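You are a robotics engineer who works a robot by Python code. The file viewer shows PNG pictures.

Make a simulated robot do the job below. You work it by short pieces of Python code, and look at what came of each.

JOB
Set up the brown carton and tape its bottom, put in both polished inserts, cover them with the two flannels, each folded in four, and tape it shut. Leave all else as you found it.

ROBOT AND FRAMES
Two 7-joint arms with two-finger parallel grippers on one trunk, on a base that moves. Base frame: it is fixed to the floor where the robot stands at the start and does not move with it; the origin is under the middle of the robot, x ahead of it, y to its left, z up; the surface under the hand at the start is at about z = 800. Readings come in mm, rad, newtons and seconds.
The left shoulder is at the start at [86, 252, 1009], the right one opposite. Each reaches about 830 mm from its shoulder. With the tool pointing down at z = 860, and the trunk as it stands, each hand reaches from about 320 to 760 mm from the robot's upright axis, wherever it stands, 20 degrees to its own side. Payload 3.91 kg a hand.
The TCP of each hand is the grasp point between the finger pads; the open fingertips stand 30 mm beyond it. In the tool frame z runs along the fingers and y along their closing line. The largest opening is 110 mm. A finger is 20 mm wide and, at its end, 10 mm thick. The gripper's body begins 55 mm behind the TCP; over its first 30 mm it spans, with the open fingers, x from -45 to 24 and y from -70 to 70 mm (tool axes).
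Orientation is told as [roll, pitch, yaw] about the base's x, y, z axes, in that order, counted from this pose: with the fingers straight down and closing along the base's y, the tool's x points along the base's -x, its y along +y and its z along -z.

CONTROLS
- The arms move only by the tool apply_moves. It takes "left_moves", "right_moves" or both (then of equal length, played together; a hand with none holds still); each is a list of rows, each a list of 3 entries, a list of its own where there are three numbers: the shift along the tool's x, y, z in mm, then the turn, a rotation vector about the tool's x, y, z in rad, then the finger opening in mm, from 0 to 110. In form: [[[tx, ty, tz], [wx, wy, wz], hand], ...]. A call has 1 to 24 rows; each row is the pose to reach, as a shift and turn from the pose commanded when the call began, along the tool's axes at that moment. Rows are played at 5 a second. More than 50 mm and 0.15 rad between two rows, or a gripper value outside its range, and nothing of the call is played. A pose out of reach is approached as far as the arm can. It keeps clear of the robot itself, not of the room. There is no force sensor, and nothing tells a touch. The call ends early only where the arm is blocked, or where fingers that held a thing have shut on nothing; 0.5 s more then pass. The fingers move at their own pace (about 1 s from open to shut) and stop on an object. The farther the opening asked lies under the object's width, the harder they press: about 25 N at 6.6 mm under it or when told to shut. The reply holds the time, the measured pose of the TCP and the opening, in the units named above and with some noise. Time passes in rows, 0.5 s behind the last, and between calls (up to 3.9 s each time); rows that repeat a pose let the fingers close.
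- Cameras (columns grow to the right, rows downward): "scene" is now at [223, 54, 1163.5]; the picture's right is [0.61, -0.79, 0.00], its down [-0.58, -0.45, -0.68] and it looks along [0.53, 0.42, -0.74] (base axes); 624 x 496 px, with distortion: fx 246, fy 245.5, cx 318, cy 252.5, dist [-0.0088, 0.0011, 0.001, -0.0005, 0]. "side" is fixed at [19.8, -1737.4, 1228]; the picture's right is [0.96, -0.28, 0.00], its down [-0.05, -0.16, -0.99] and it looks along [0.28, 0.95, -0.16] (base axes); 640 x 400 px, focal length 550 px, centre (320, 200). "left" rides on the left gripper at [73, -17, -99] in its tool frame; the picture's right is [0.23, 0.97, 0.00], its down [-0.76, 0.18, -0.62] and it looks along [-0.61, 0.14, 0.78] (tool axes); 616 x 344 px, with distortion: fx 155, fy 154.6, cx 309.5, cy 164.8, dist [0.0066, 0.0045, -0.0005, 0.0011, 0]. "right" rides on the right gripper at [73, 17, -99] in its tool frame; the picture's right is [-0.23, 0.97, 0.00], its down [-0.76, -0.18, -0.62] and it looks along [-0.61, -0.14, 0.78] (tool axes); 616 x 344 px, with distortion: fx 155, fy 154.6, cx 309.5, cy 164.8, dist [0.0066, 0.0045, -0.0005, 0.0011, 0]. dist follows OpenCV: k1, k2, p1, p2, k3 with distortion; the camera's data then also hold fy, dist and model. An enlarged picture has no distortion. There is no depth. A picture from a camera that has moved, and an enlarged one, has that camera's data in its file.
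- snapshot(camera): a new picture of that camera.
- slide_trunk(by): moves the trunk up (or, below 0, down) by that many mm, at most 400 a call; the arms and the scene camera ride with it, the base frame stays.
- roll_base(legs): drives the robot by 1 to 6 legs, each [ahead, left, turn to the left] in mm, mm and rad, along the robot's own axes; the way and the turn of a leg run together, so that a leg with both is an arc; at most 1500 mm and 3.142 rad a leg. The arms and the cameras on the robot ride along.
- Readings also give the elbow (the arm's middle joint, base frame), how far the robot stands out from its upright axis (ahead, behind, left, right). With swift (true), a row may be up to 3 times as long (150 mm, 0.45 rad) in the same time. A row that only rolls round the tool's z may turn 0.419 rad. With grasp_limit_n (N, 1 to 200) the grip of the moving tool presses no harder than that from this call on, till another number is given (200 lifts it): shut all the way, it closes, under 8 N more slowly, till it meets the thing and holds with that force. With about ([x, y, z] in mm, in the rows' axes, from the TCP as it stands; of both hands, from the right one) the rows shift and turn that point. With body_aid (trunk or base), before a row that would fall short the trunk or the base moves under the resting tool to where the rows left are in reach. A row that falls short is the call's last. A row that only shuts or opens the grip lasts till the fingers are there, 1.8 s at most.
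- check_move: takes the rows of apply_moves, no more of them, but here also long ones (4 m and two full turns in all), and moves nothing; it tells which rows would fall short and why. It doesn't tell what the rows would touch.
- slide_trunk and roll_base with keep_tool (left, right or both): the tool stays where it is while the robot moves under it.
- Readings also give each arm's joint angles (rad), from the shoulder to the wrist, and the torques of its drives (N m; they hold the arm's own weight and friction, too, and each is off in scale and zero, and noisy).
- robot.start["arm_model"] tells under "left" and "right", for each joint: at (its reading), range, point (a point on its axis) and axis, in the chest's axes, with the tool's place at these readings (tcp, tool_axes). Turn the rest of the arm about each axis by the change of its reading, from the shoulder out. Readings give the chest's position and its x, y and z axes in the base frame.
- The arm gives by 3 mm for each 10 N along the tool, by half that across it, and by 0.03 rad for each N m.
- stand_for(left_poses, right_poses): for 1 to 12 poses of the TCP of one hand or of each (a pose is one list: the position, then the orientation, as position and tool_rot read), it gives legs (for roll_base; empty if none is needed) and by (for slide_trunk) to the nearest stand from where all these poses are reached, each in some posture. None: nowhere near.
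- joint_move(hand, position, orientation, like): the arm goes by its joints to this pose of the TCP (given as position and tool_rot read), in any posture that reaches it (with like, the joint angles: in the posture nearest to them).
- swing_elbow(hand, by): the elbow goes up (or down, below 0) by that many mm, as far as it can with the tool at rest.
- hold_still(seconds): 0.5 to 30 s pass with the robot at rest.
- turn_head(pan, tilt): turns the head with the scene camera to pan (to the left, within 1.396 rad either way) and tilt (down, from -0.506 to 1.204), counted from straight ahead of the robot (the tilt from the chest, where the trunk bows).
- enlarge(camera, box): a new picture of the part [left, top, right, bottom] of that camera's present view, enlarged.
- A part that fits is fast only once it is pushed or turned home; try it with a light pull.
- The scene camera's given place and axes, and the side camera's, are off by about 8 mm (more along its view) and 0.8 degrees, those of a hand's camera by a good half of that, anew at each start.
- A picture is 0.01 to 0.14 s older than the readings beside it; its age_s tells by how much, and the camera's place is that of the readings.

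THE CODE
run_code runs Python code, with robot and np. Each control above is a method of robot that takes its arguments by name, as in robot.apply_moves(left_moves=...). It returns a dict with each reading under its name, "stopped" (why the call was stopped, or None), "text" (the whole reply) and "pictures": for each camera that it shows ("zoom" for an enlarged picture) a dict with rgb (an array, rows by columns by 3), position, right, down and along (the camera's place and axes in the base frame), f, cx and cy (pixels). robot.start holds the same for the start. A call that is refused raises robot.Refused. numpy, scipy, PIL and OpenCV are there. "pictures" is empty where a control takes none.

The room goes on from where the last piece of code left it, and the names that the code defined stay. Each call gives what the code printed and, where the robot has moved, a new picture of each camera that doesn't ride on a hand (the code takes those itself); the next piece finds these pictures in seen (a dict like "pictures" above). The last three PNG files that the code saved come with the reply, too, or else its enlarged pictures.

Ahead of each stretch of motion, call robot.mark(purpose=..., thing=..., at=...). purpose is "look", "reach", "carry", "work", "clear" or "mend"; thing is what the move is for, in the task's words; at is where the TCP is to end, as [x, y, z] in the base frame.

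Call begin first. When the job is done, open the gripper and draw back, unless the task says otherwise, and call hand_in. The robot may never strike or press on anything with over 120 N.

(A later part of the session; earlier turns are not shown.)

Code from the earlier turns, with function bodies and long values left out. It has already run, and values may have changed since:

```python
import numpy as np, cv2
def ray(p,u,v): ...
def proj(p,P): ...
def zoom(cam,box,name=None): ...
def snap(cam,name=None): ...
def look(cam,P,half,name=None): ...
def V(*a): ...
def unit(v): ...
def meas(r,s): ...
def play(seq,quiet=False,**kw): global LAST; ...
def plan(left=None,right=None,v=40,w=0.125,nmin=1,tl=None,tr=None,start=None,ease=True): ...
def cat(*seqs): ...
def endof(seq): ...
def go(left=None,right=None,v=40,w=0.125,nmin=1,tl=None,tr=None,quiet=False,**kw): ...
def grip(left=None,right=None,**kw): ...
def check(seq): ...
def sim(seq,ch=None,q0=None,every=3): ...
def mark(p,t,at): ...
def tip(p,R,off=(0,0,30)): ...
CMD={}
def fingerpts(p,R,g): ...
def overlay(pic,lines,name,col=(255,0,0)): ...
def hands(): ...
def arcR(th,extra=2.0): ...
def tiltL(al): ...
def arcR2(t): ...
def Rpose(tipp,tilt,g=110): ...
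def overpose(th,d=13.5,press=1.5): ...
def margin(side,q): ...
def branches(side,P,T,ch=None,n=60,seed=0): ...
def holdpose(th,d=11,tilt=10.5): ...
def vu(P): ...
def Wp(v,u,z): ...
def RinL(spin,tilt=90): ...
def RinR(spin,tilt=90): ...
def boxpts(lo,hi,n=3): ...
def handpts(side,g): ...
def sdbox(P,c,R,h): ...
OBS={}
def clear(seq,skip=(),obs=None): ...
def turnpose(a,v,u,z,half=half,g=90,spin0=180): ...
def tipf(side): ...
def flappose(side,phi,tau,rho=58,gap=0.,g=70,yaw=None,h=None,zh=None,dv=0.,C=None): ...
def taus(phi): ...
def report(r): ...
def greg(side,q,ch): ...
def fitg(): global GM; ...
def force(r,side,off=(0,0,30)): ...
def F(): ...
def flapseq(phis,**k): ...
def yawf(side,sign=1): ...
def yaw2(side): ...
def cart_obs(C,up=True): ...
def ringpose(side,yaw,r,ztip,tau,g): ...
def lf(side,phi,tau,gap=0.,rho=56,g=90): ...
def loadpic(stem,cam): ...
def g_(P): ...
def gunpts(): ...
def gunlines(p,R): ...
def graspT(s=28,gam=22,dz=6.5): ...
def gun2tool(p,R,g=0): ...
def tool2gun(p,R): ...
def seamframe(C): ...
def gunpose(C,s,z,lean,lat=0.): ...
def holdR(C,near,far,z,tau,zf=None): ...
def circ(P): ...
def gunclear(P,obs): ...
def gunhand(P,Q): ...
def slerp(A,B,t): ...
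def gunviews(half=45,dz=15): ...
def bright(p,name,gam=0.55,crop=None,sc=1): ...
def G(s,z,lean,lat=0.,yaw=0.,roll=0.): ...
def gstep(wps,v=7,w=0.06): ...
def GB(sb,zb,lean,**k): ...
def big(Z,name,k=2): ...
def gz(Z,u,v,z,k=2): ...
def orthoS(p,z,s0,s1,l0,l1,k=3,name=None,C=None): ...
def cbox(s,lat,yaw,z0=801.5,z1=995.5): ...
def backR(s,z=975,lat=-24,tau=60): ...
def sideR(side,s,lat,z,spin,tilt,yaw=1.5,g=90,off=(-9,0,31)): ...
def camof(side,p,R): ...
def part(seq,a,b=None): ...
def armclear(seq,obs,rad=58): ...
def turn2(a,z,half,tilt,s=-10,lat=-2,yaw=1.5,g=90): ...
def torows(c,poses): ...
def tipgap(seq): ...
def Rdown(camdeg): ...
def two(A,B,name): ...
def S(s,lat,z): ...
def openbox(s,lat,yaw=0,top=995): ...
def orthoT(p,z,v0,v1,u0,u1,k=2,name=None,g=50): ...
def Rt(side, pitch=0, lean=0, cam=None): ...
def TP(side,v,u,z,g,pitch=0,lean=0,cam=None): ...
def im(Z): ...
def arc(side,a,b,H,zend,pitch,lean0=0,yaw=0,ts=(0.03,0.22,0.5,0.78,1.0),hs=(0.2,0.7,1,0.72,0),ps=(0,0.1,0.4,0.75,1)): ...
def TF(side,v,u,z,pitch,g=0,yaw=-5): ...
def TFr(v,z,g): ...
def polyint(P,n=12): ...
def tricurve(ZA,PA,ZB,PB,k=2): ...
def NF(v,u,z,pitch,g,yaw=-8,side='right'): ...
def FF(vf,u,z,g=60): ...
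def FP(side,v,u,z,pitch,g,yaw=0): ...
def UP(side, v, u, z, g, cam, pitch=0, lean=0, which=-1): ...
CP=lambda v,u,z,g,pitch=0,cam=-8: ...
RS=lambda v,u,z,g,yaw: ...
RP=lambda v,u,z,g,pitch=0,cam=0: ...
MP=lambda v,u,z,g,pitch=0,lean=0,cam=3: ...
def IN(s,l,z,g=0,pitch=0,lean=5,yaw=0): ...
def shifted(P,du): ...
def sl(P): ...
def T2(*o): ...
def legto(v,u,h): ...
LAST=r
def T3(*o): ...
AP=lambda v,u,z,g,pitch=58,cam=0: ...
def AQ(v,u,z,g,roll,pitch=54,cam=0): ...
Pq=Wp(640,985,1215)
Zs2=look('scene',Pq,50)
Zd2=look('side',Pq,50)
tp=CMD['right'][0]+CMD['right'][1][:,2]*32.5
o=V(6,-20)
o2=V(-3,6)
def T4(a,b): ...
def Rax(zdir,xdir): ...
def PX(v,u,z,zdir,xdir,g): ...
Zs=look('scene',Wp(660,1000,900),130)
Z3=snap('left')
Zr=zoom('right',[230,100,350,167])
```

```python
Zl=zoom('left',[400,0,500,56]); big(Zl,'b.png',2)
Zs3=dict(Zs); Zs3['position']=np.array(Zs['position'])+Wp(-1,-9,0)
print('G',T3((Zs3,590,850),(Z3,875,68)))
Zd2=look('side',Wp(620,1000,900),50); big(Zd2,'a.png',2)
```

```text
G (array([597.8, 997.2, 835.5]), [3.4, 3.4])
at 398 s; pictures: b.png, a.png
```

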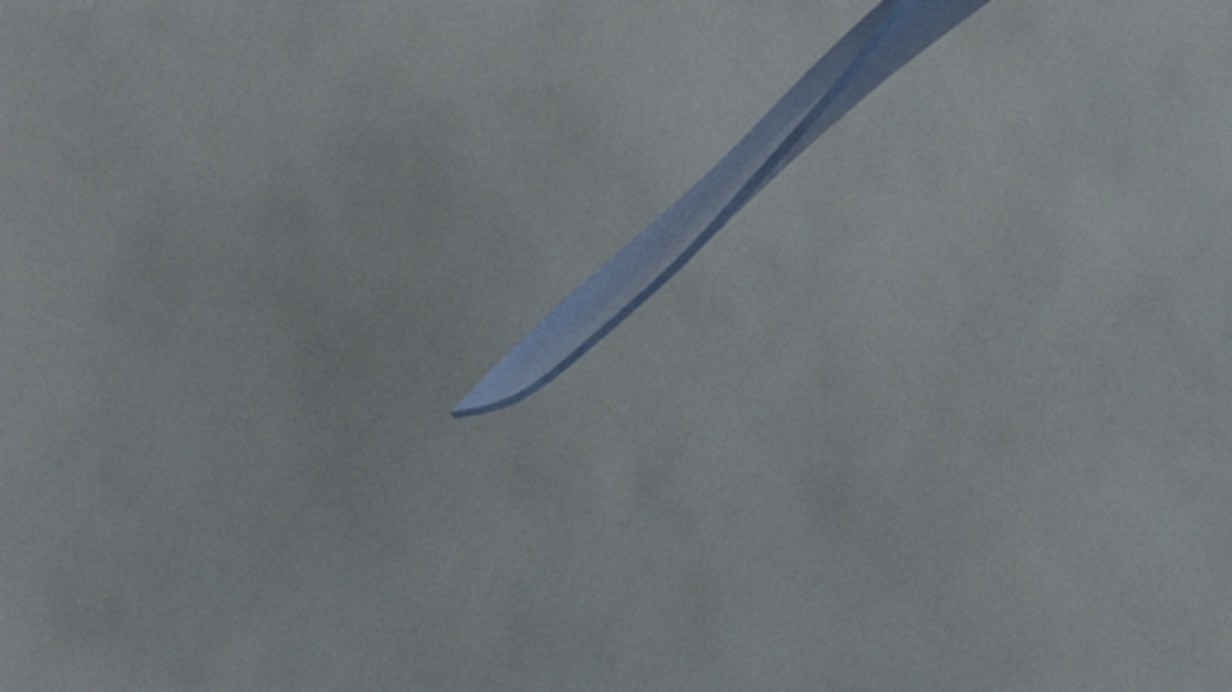

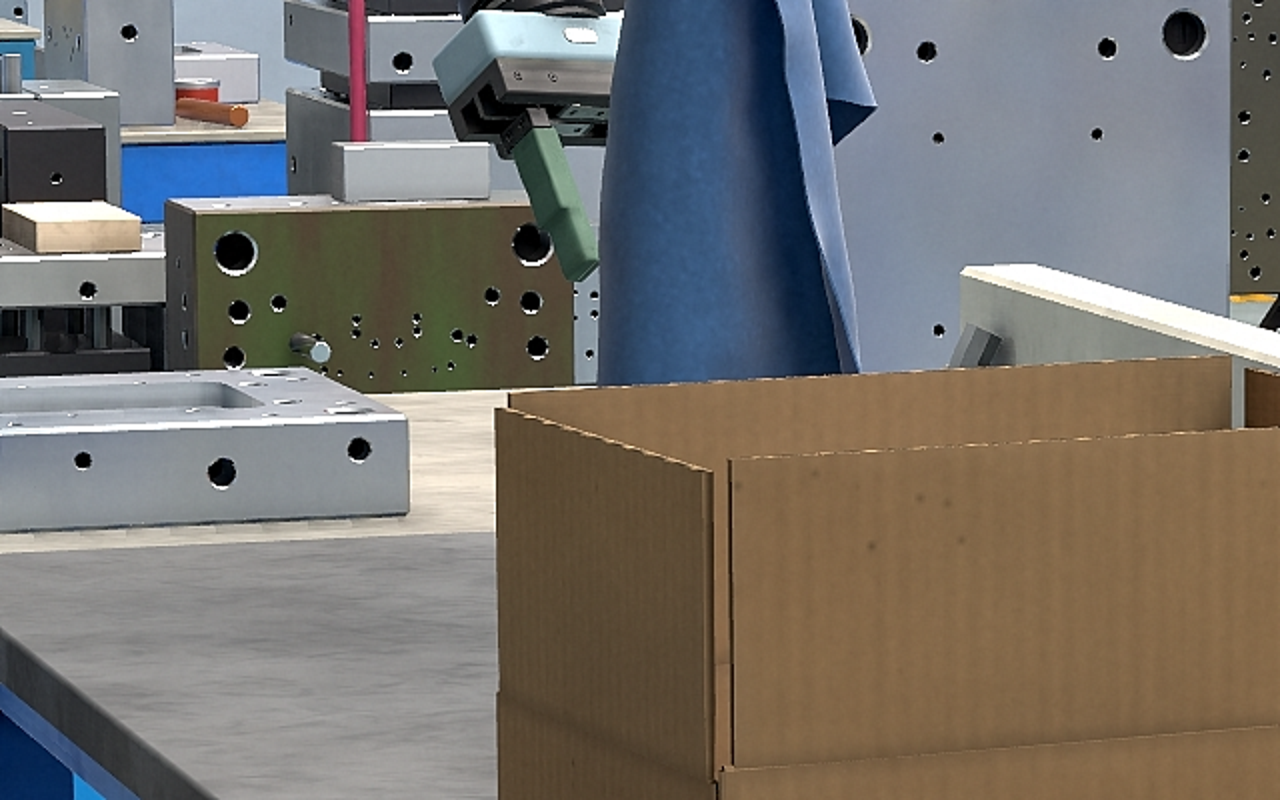

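```python
nrm=Wp(np.sin(np.radians(78)),-np.cos(np.radians(78)),0); G0=Wp(598,997,835)
for px in [(590,850),(560,820),(535,780),(480,690),(430,600),(700,837),(830,815)]:
    o_,d_=ray(Zs3,px[0]/2,px[1]/2); X_=o_+d_*((G0-o_)@nrm)/(d_@nrm); print(px,np.round(vu(X_)))
def HG(v,u,z,g,hd=-100,up=0):
    a=np.radians(hd); e=np.radians(up)
    return PX(v,u,z,(np.cos(a)*np.cos(e),np.sin(a)*np.cos(e),np.sin(e)),(0,0,1),g)
HP2=TP('right',650,990,1292,0,24,0,90)
pre=HG(608,1065,895,44,-100,0)
seq=plan(left=[pre],right=[HP2],v=36,w=0.12)
sim(seq,every=6); check(seq); clear(seq,obs={'table':OBS['table']}); armclear({'left':seq['left']},{'table':OBS['table']})
```

```text
(590, 850) [598. 999. 829.]
(560, 820) [ 600. 1007.  841.]
(535, 780) [ 602. 1015.  857.]
(480, 690) [ 605. 1031.  892.]
(430, 600) [ 608. 1045.  925.]
(700, 837) [593. 972. 845.]
(830, 815) [587. 943. 866.]
left 0 p [ 559. 1355.  952.] err 0 0.00 [2.01, 0.89, -1.75, 1.54, -1.03, 0.89, -0.78] elbow [ 243. 1602. 1152.] wrist [ 517. 1469. 1098.]
left 6 p [ 520. 1211.  912.] err 0 0.00 [1.4, 0.68, -1.24, 1.45, -0.67, 0.9, -1.46] elbow [ 249. 1550. 1007.] wrist [ 511. 1395.  957.]
left 9 p [ 504. 1152.  895.] err 0 0.00 [1.24, 0.47, -1.1, 1.29, -0.59, 1.06, -1.72] elbow [ 254. 1490.  952.] wrist [ 518. 1341.  895.]
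right 0 p [ 537. 1047. 1278.] err 0 0.00 [2.68, 0.38, -1.61, 1.46, -1.34, 1.65, -0.48] elbow [ 346.  770. 1356.] wrist [ 460. 1040. 1452.]
right 6 p [ 537. 1047. 1309.] err 0 0.00 [2.65, 0.34, -1.49, 1.36, -1.39, 1.76, -0.52] elbow [ 351.  782. 1353.] wrist [ 460. 1040. 1483.]
right 9 p [ 537. 1047. 1322.] err 0 0.00 [2.66, 0.32, -1.47, 1.32, -1.4, 1.79, -0.54] elbow [ 350.  788. 1356.] wrist [ 460. 1040. 1495.]
left 10 every row is in reach
right 10 every row is in reach
left {}
right {}
hand-hand 306 3
left arm {'table': (35, 9)}
at 398 s; pictures: scene, side
```

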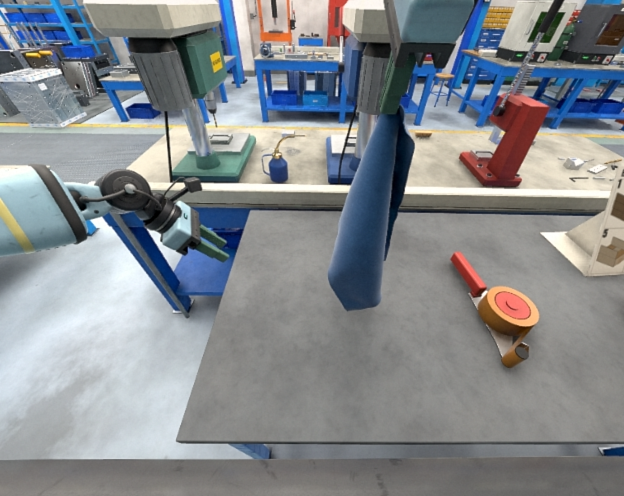

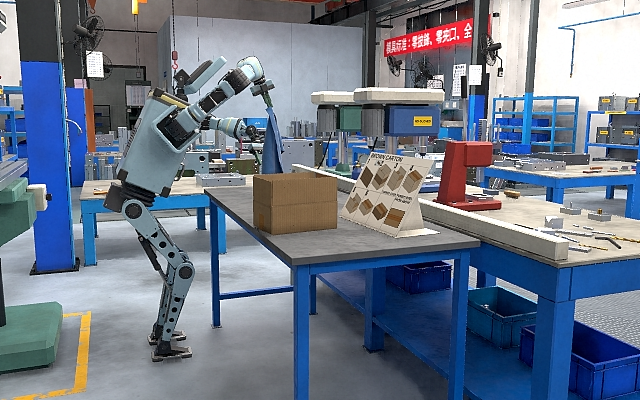

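```python
HP2=TP('right',650,990,1325,0,28,0,90)
pre=HG(610,1062,922,44,-100,10)
mark('reach','blue flannel',HG(600,997,932,44,-100,10)[0])
seq=plan(left=[pre],right=[HP2],v=32,w=0.12)
check(seq); armclear({'left':seq['left']},{'table':OBS['table']})
play(seq)
robot.hold_still(seconds=1.0)
Zl=zoom('left',[170,0,450,156]); Zs=look('scene',Wp(610,1020,940),90)
big(Zl,'a.png',2); big(Zs,'b.png',2)
```

```text
left 12 every row is in reach
right 12 every row is in reach
left arm {'table': (24, 11)}
rows 12
left at [ 505.8 1148.   916.7] gap 43.5 dev [-0.1 -0.4  0.3] rotdev [-2.5 -3.3  0.3] q [1.29, 0.46, -1.21, 1.24, -0.29, 1.09, -1.9]
right at [ 535.2 1047.1 1353.8] gap 1.8 dev [ 0.1 -0.1  0.1] rotdev [1.8 1.9 3.1] q [2.79, 0.31, -1.6, 1.27, -1.31, 1.71, -0.59]
at 402 s; pictures: scene, side, a.png, b.png
```

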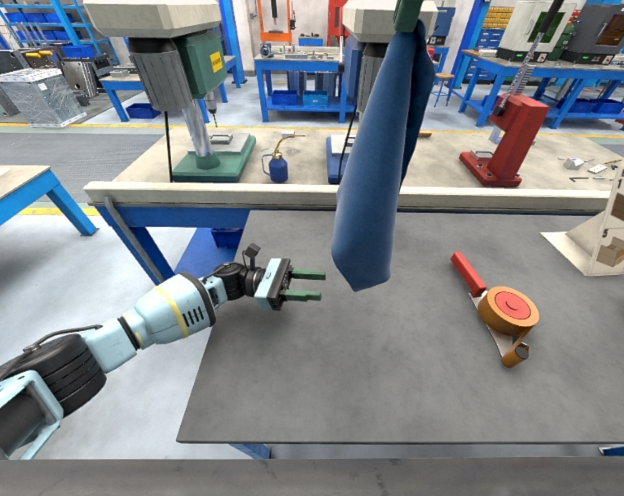

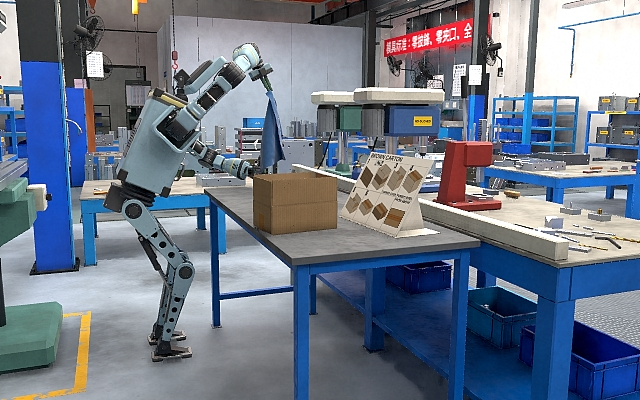

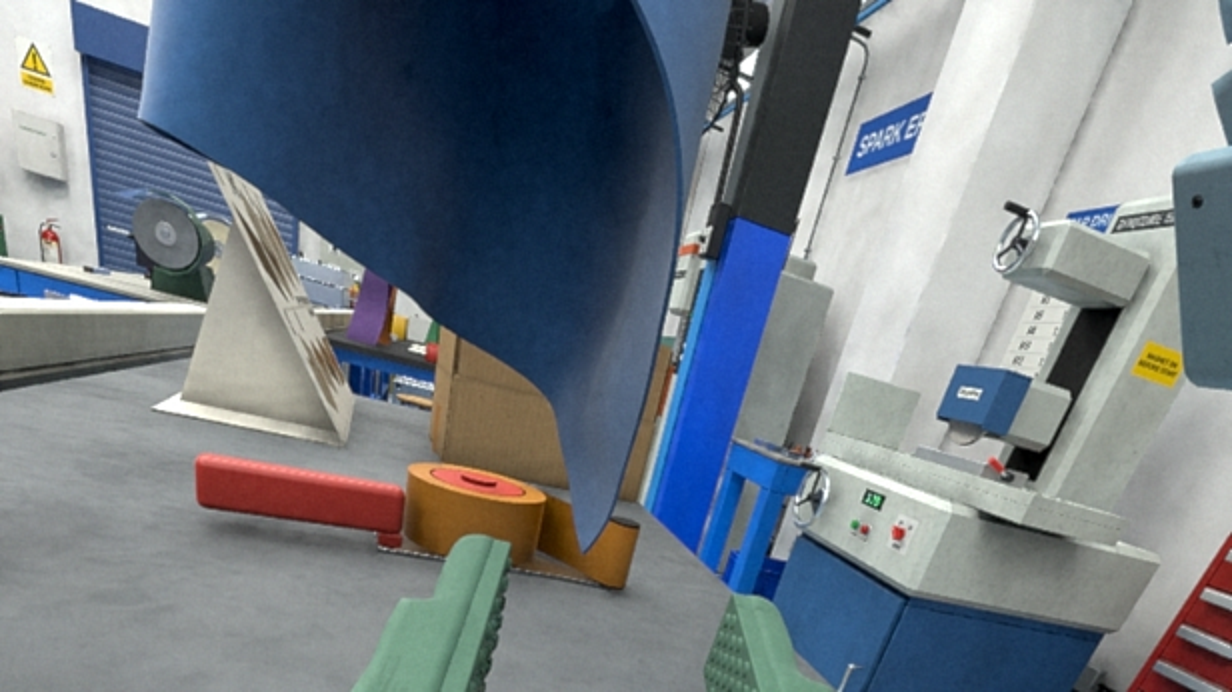

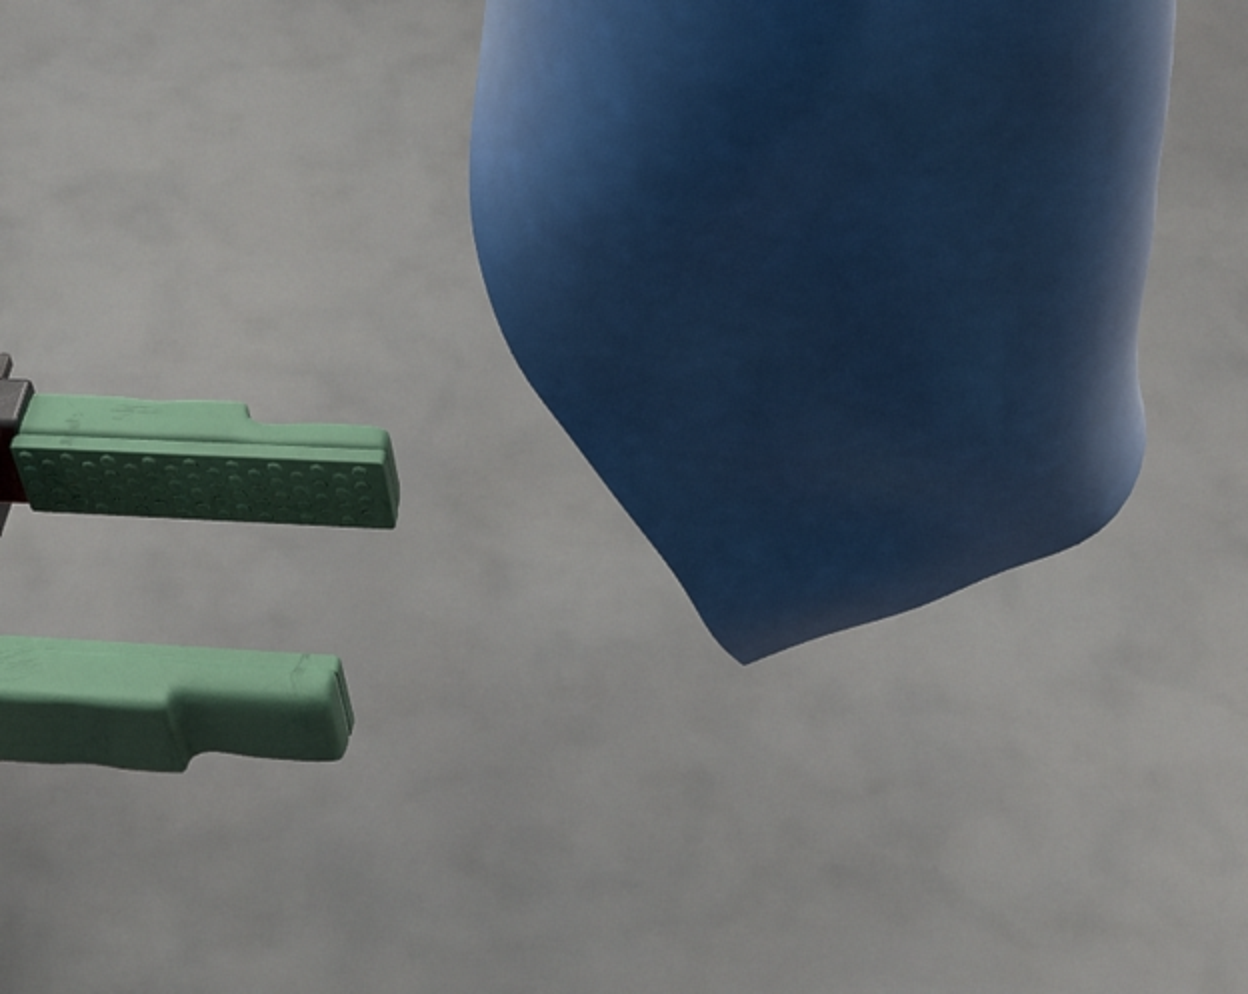

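```python
Zl=zoom('left',[170,0,450,156]); Zs=look('scene',Wp(610,1020,940),90)
big(Zl,'a.png',2); big(Zs,'b.png',2)
p,R=meas(LAST,'left')
for sy in (1,-1):
    for sx in (1,-1): print(sy,sx,np.round(proj(Zs,p+R@V(10*sx,sy*21.75,32.5))*2),np.round(proj(Zl,p+R@V(10*sx,sy*21.75,32.5))*2))
```

```text
1 1 [[372. 626.]] [[731. 585.]]
1 -1 [[388. 692.]] [[700. 664.]]
-1 1 [[408. 440.]] [[523. 537.]]
-1 -1 [[422. 508.]] [[508. 623.]]
at 403 s; pictures: a.png, b.png
```

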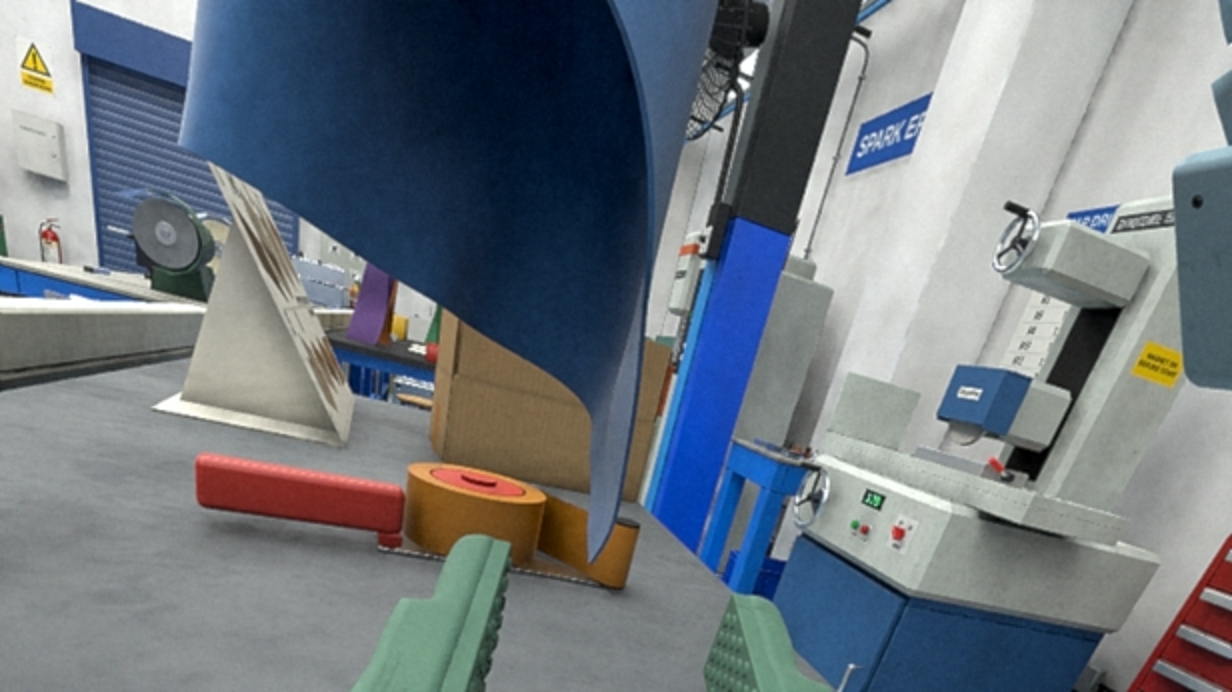

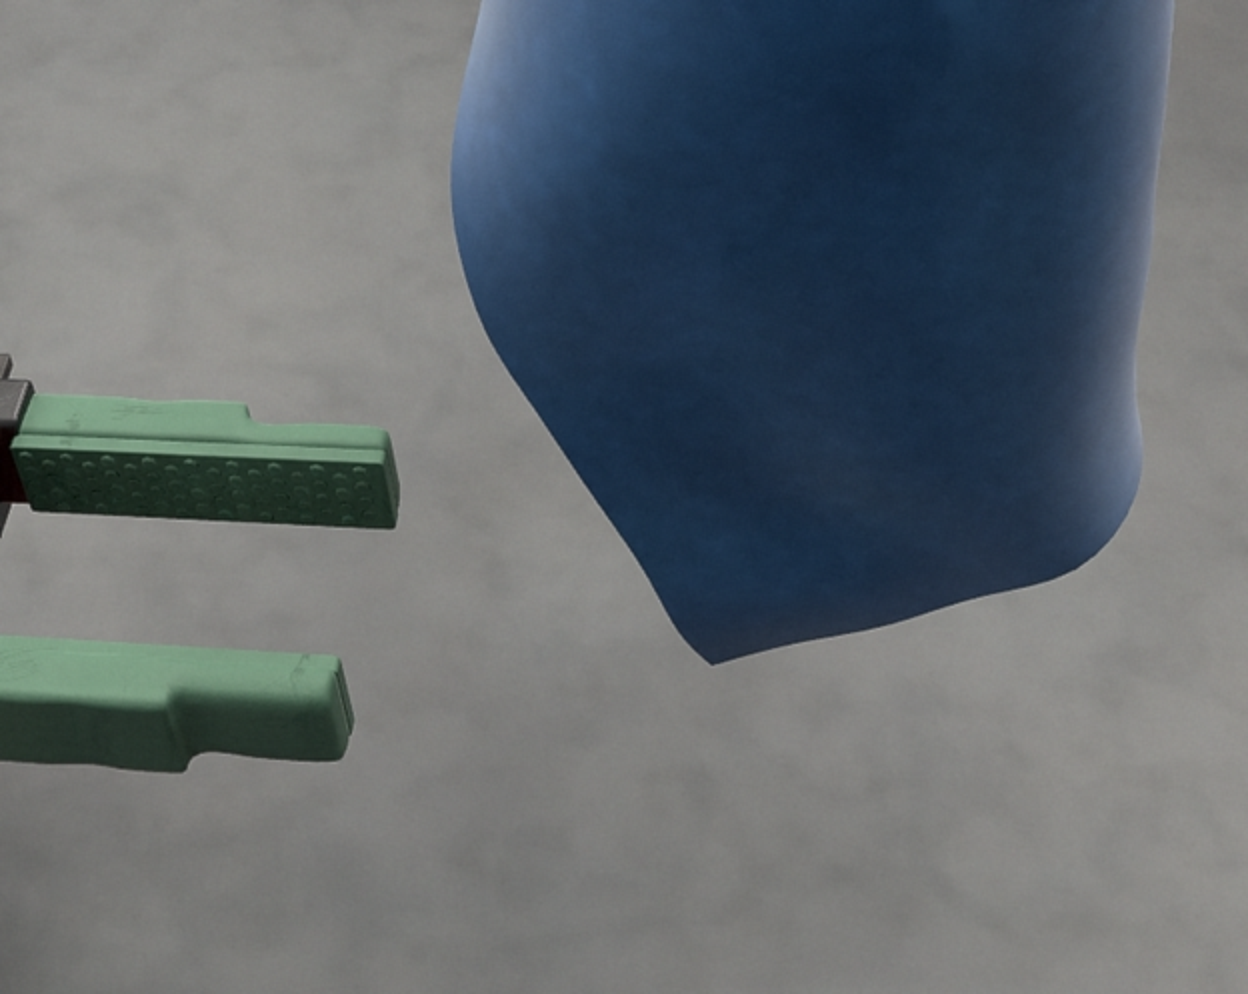

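```python
Gc,res=T3((Zs,727+26,664-23),(Zl,587+5,556-9)); print(Gc,res)
print(T3((Zs,665+26,585-23),(Zl,620+5,487-9)))
tgt=Gc+V(0,0,22)+V(-2.5,-9,0); print(tgt)
mark('reach','blue flannel',HG(*tgt,40,-100,10)[0])
go(left=[HG(*tgt,36,-100,10)],v=22)
Zl=zoom('left',[200,30,420,153]); Zs=look('scene',Wp(610,1000,930),70)
big(Zl,'a.png',2); big(Zs,'b.png',2)
```

```text
[599.8 995.1 915.7] [1.8, 1.8]
(array([ 599.2, 1009.5,  939.5]), [1.2, 1.2])
[597.3 986.1 937.7]
rows 5
left at [ 500.1 1071.2  932.2] gap 37.5 dev [-0.6 -0.4  0.1] rotdev [-0.4 -1.8 -0.8] q [1.3, 0.34, -1.22, 1.28, -0.34, 0.94, -1.86]
right at [ 535.3 1046.9 1353.6] gap 1.8 dev [ 0.2 -0.3 -0.1] rotdev [1.8 1.9 3.1] q [2.79, 0.31, -1.6, 1.28, -1.31, 1.71, -0.59]
at 404 s; pictures: scene, side, a.png, b.png
```

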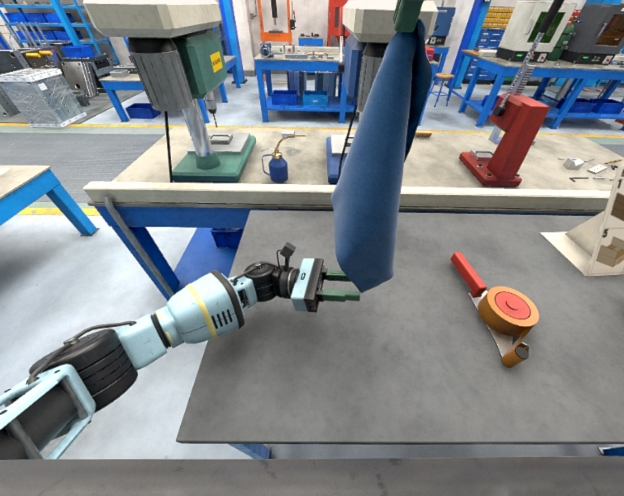

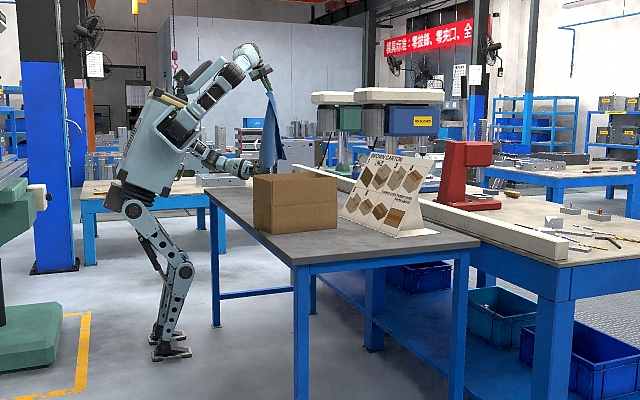

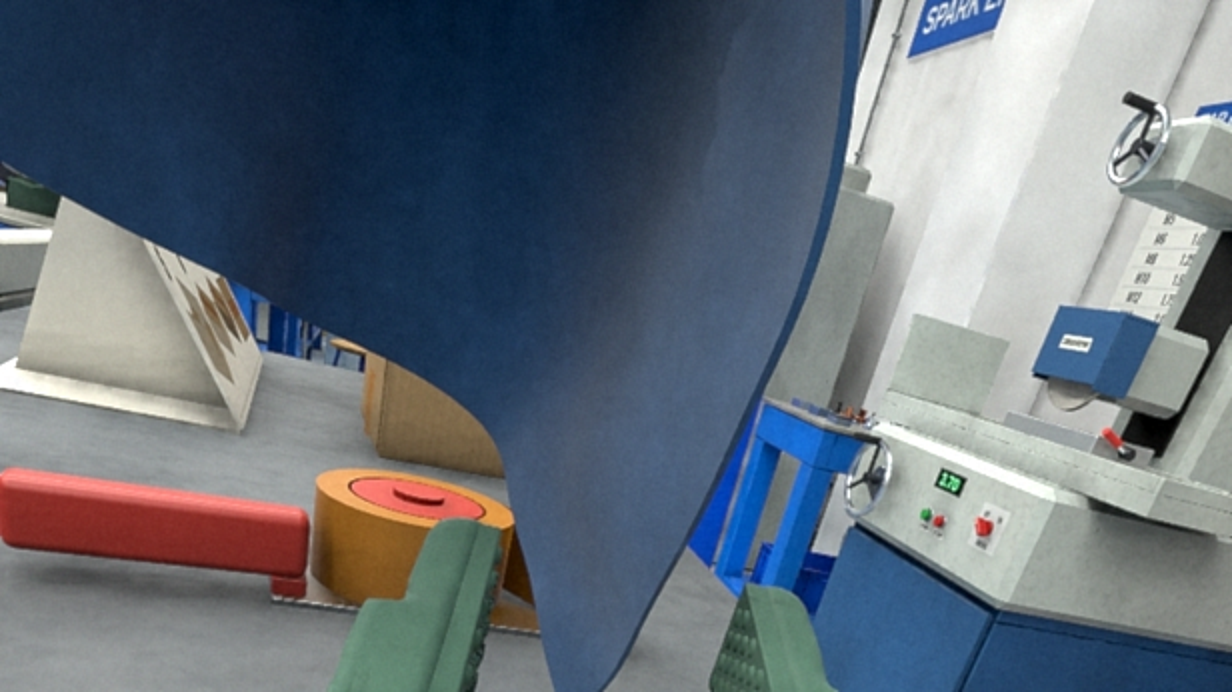

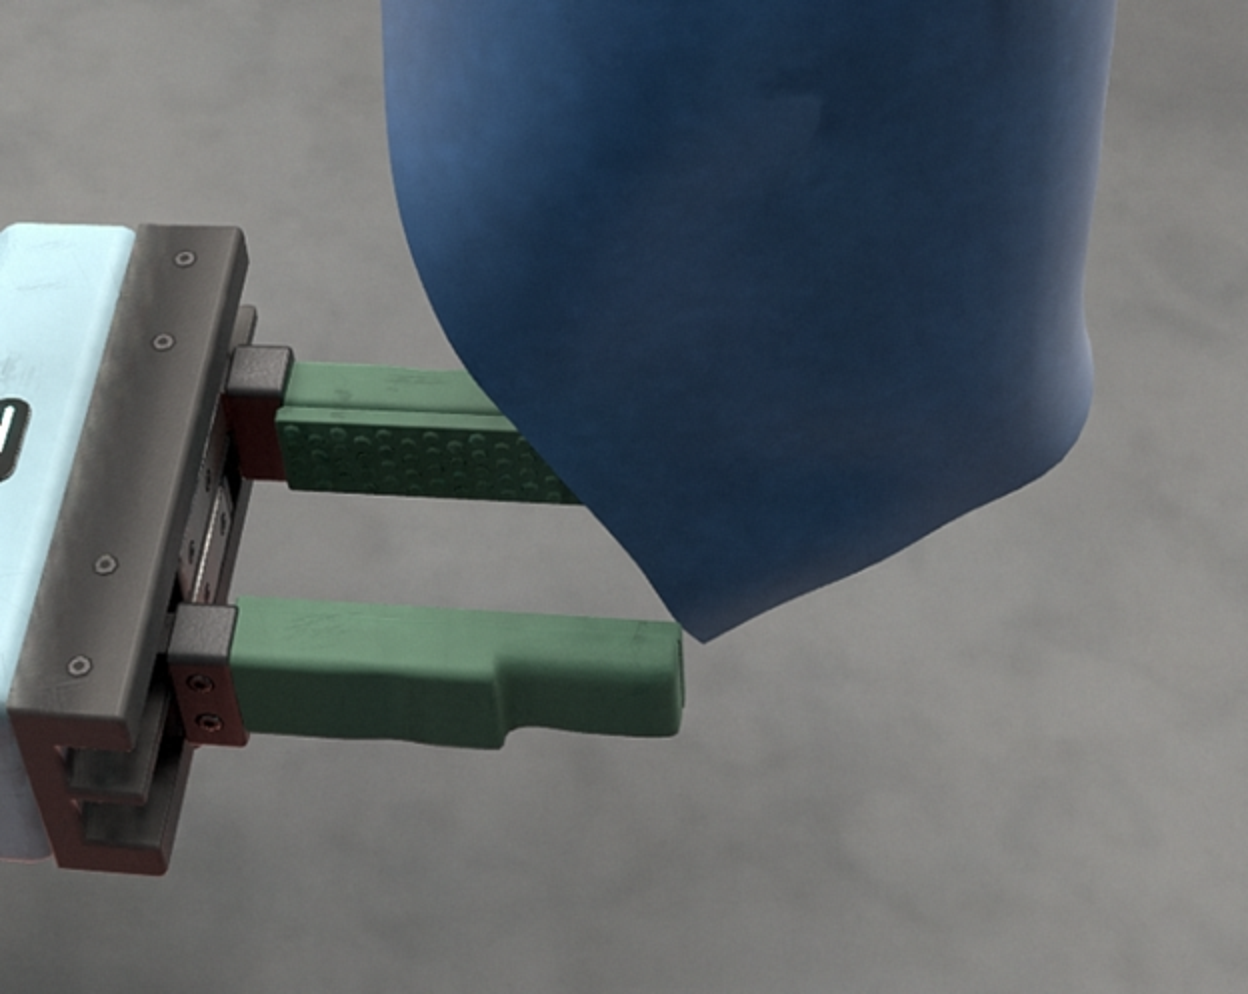

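```python
import inspect
print(CMD)
Zs=look('side',Wp(620,990,1100),330); big(Zs,'a.png')
Zl=snap('left'); big(Zl,'b.png')
Zc=snap('scene'); big(Zc,'c.png')
```

```text
{'left': [array([ 500.7, 1071.6,  932.1]), array([[ 0. , -1. , -0.1],
       [ 0.2,  0.1, -1. ],
       [ 1. ,  0. ,  0.2]]), 36.0], 'right': [array([ 535.1, 1047.2, 1353.7]), array([[-0.1,  0.9,  0.5],
       [ 1. ,  0.1,  0. ],
       [ 0. ,  0.5, -0.9]]), 0.0]}
at 404 s; pictures: a.png, b.png, c.png
```

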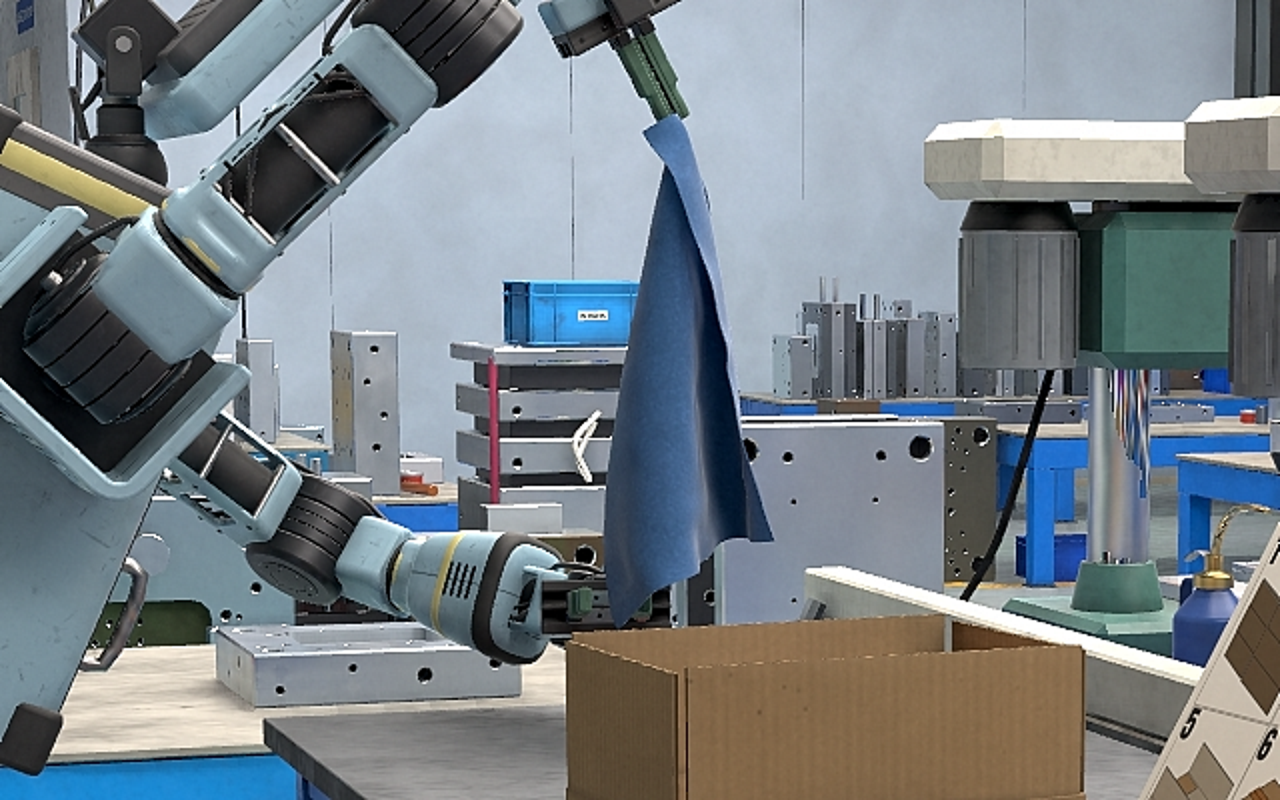

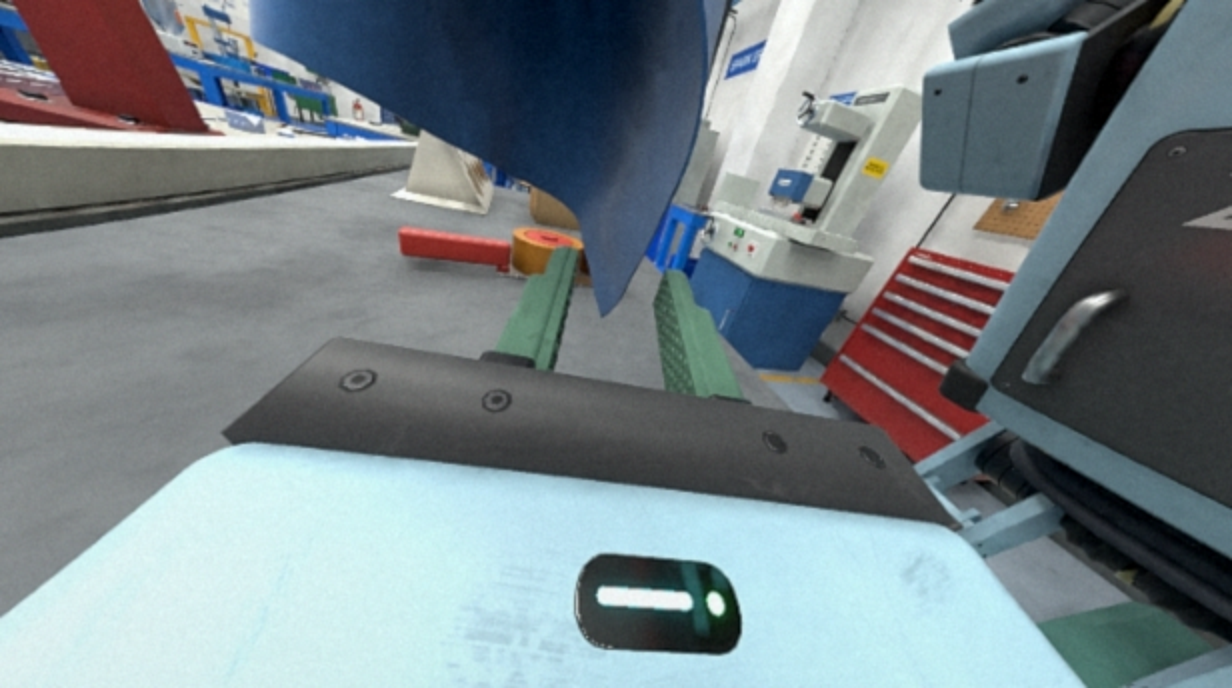

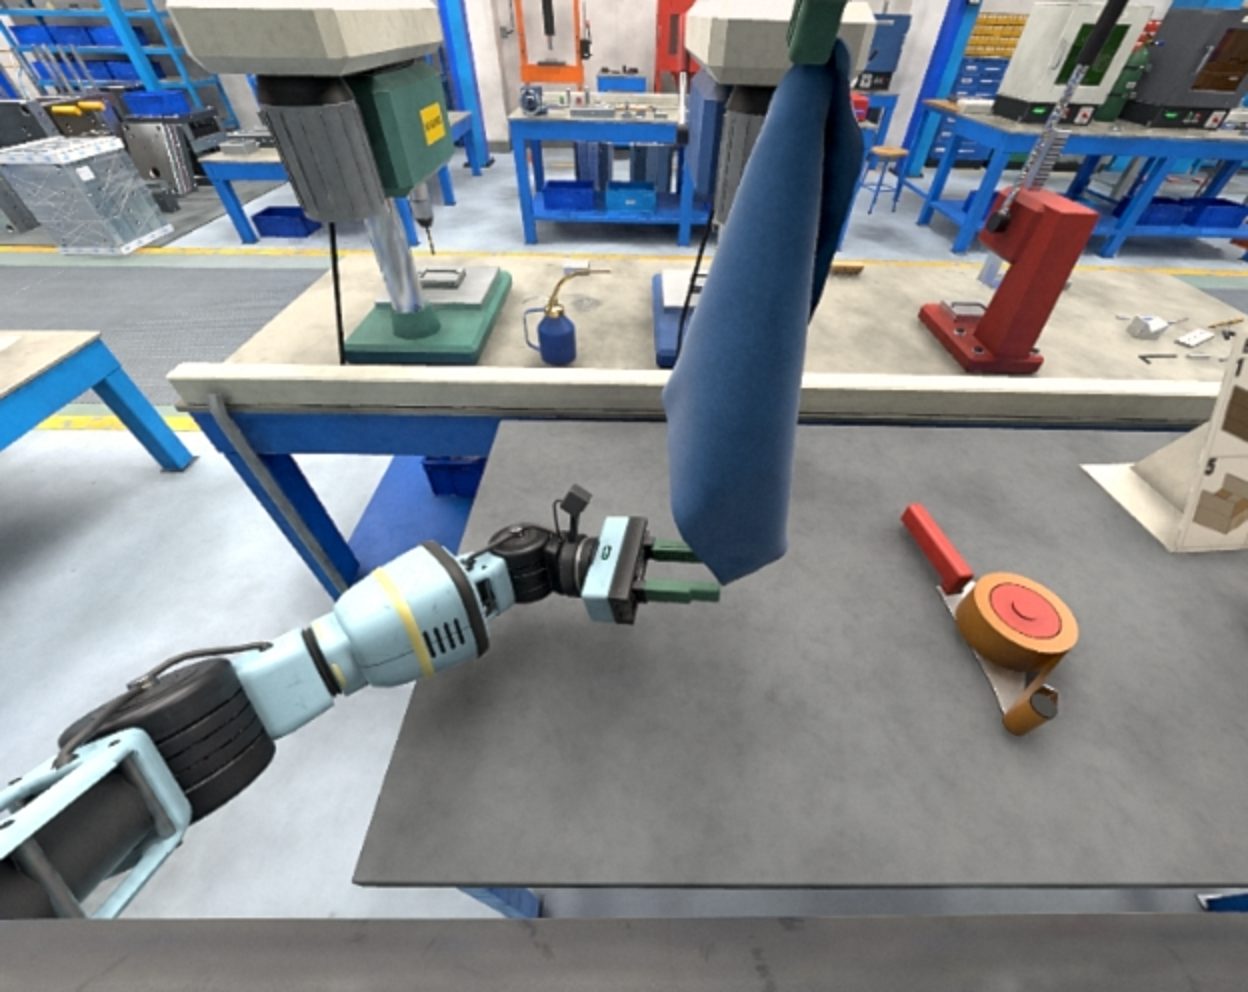

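```python
P1=HG(596.3,980.2,938.7,24,-100,10); P2=HG(596.3,980.2,938.7,0,-100,10)
mark('reach','blue flannel corner',P2[0])
play({'left':[P1,P2]},quiet=True)
r=grip(left=0)
Zs=look('side',Wp(600,990,980),150); big(Zs,'a.png')
Zl=snap('left'); big(Zl,'b.png')
Zc=look('scene',Wp(600,990,940),100); big(Zc,'c.png')
```

```text
rows 1
left at [ 500.  1065.5  933.2] gap 2.0 dev [-0.3 -0.1  0.1] rotdev [-2.4 -1.3 -0.9] q [1.3, 0.33, -1.22, 1.28, -0.34, 0.93, -1.86]
right at [ 535.3 1046.8 1353.6] gap 1.8 dev [ 0.2 -0.4 -0.1] rotdev [1.8 1.9 3.1] q [2.79, 0.31, -1.6, 1.28, -1.31, 1.71, -0.59]
at 407 s; pictures: scene, side, a.png, b.png, c.png
```

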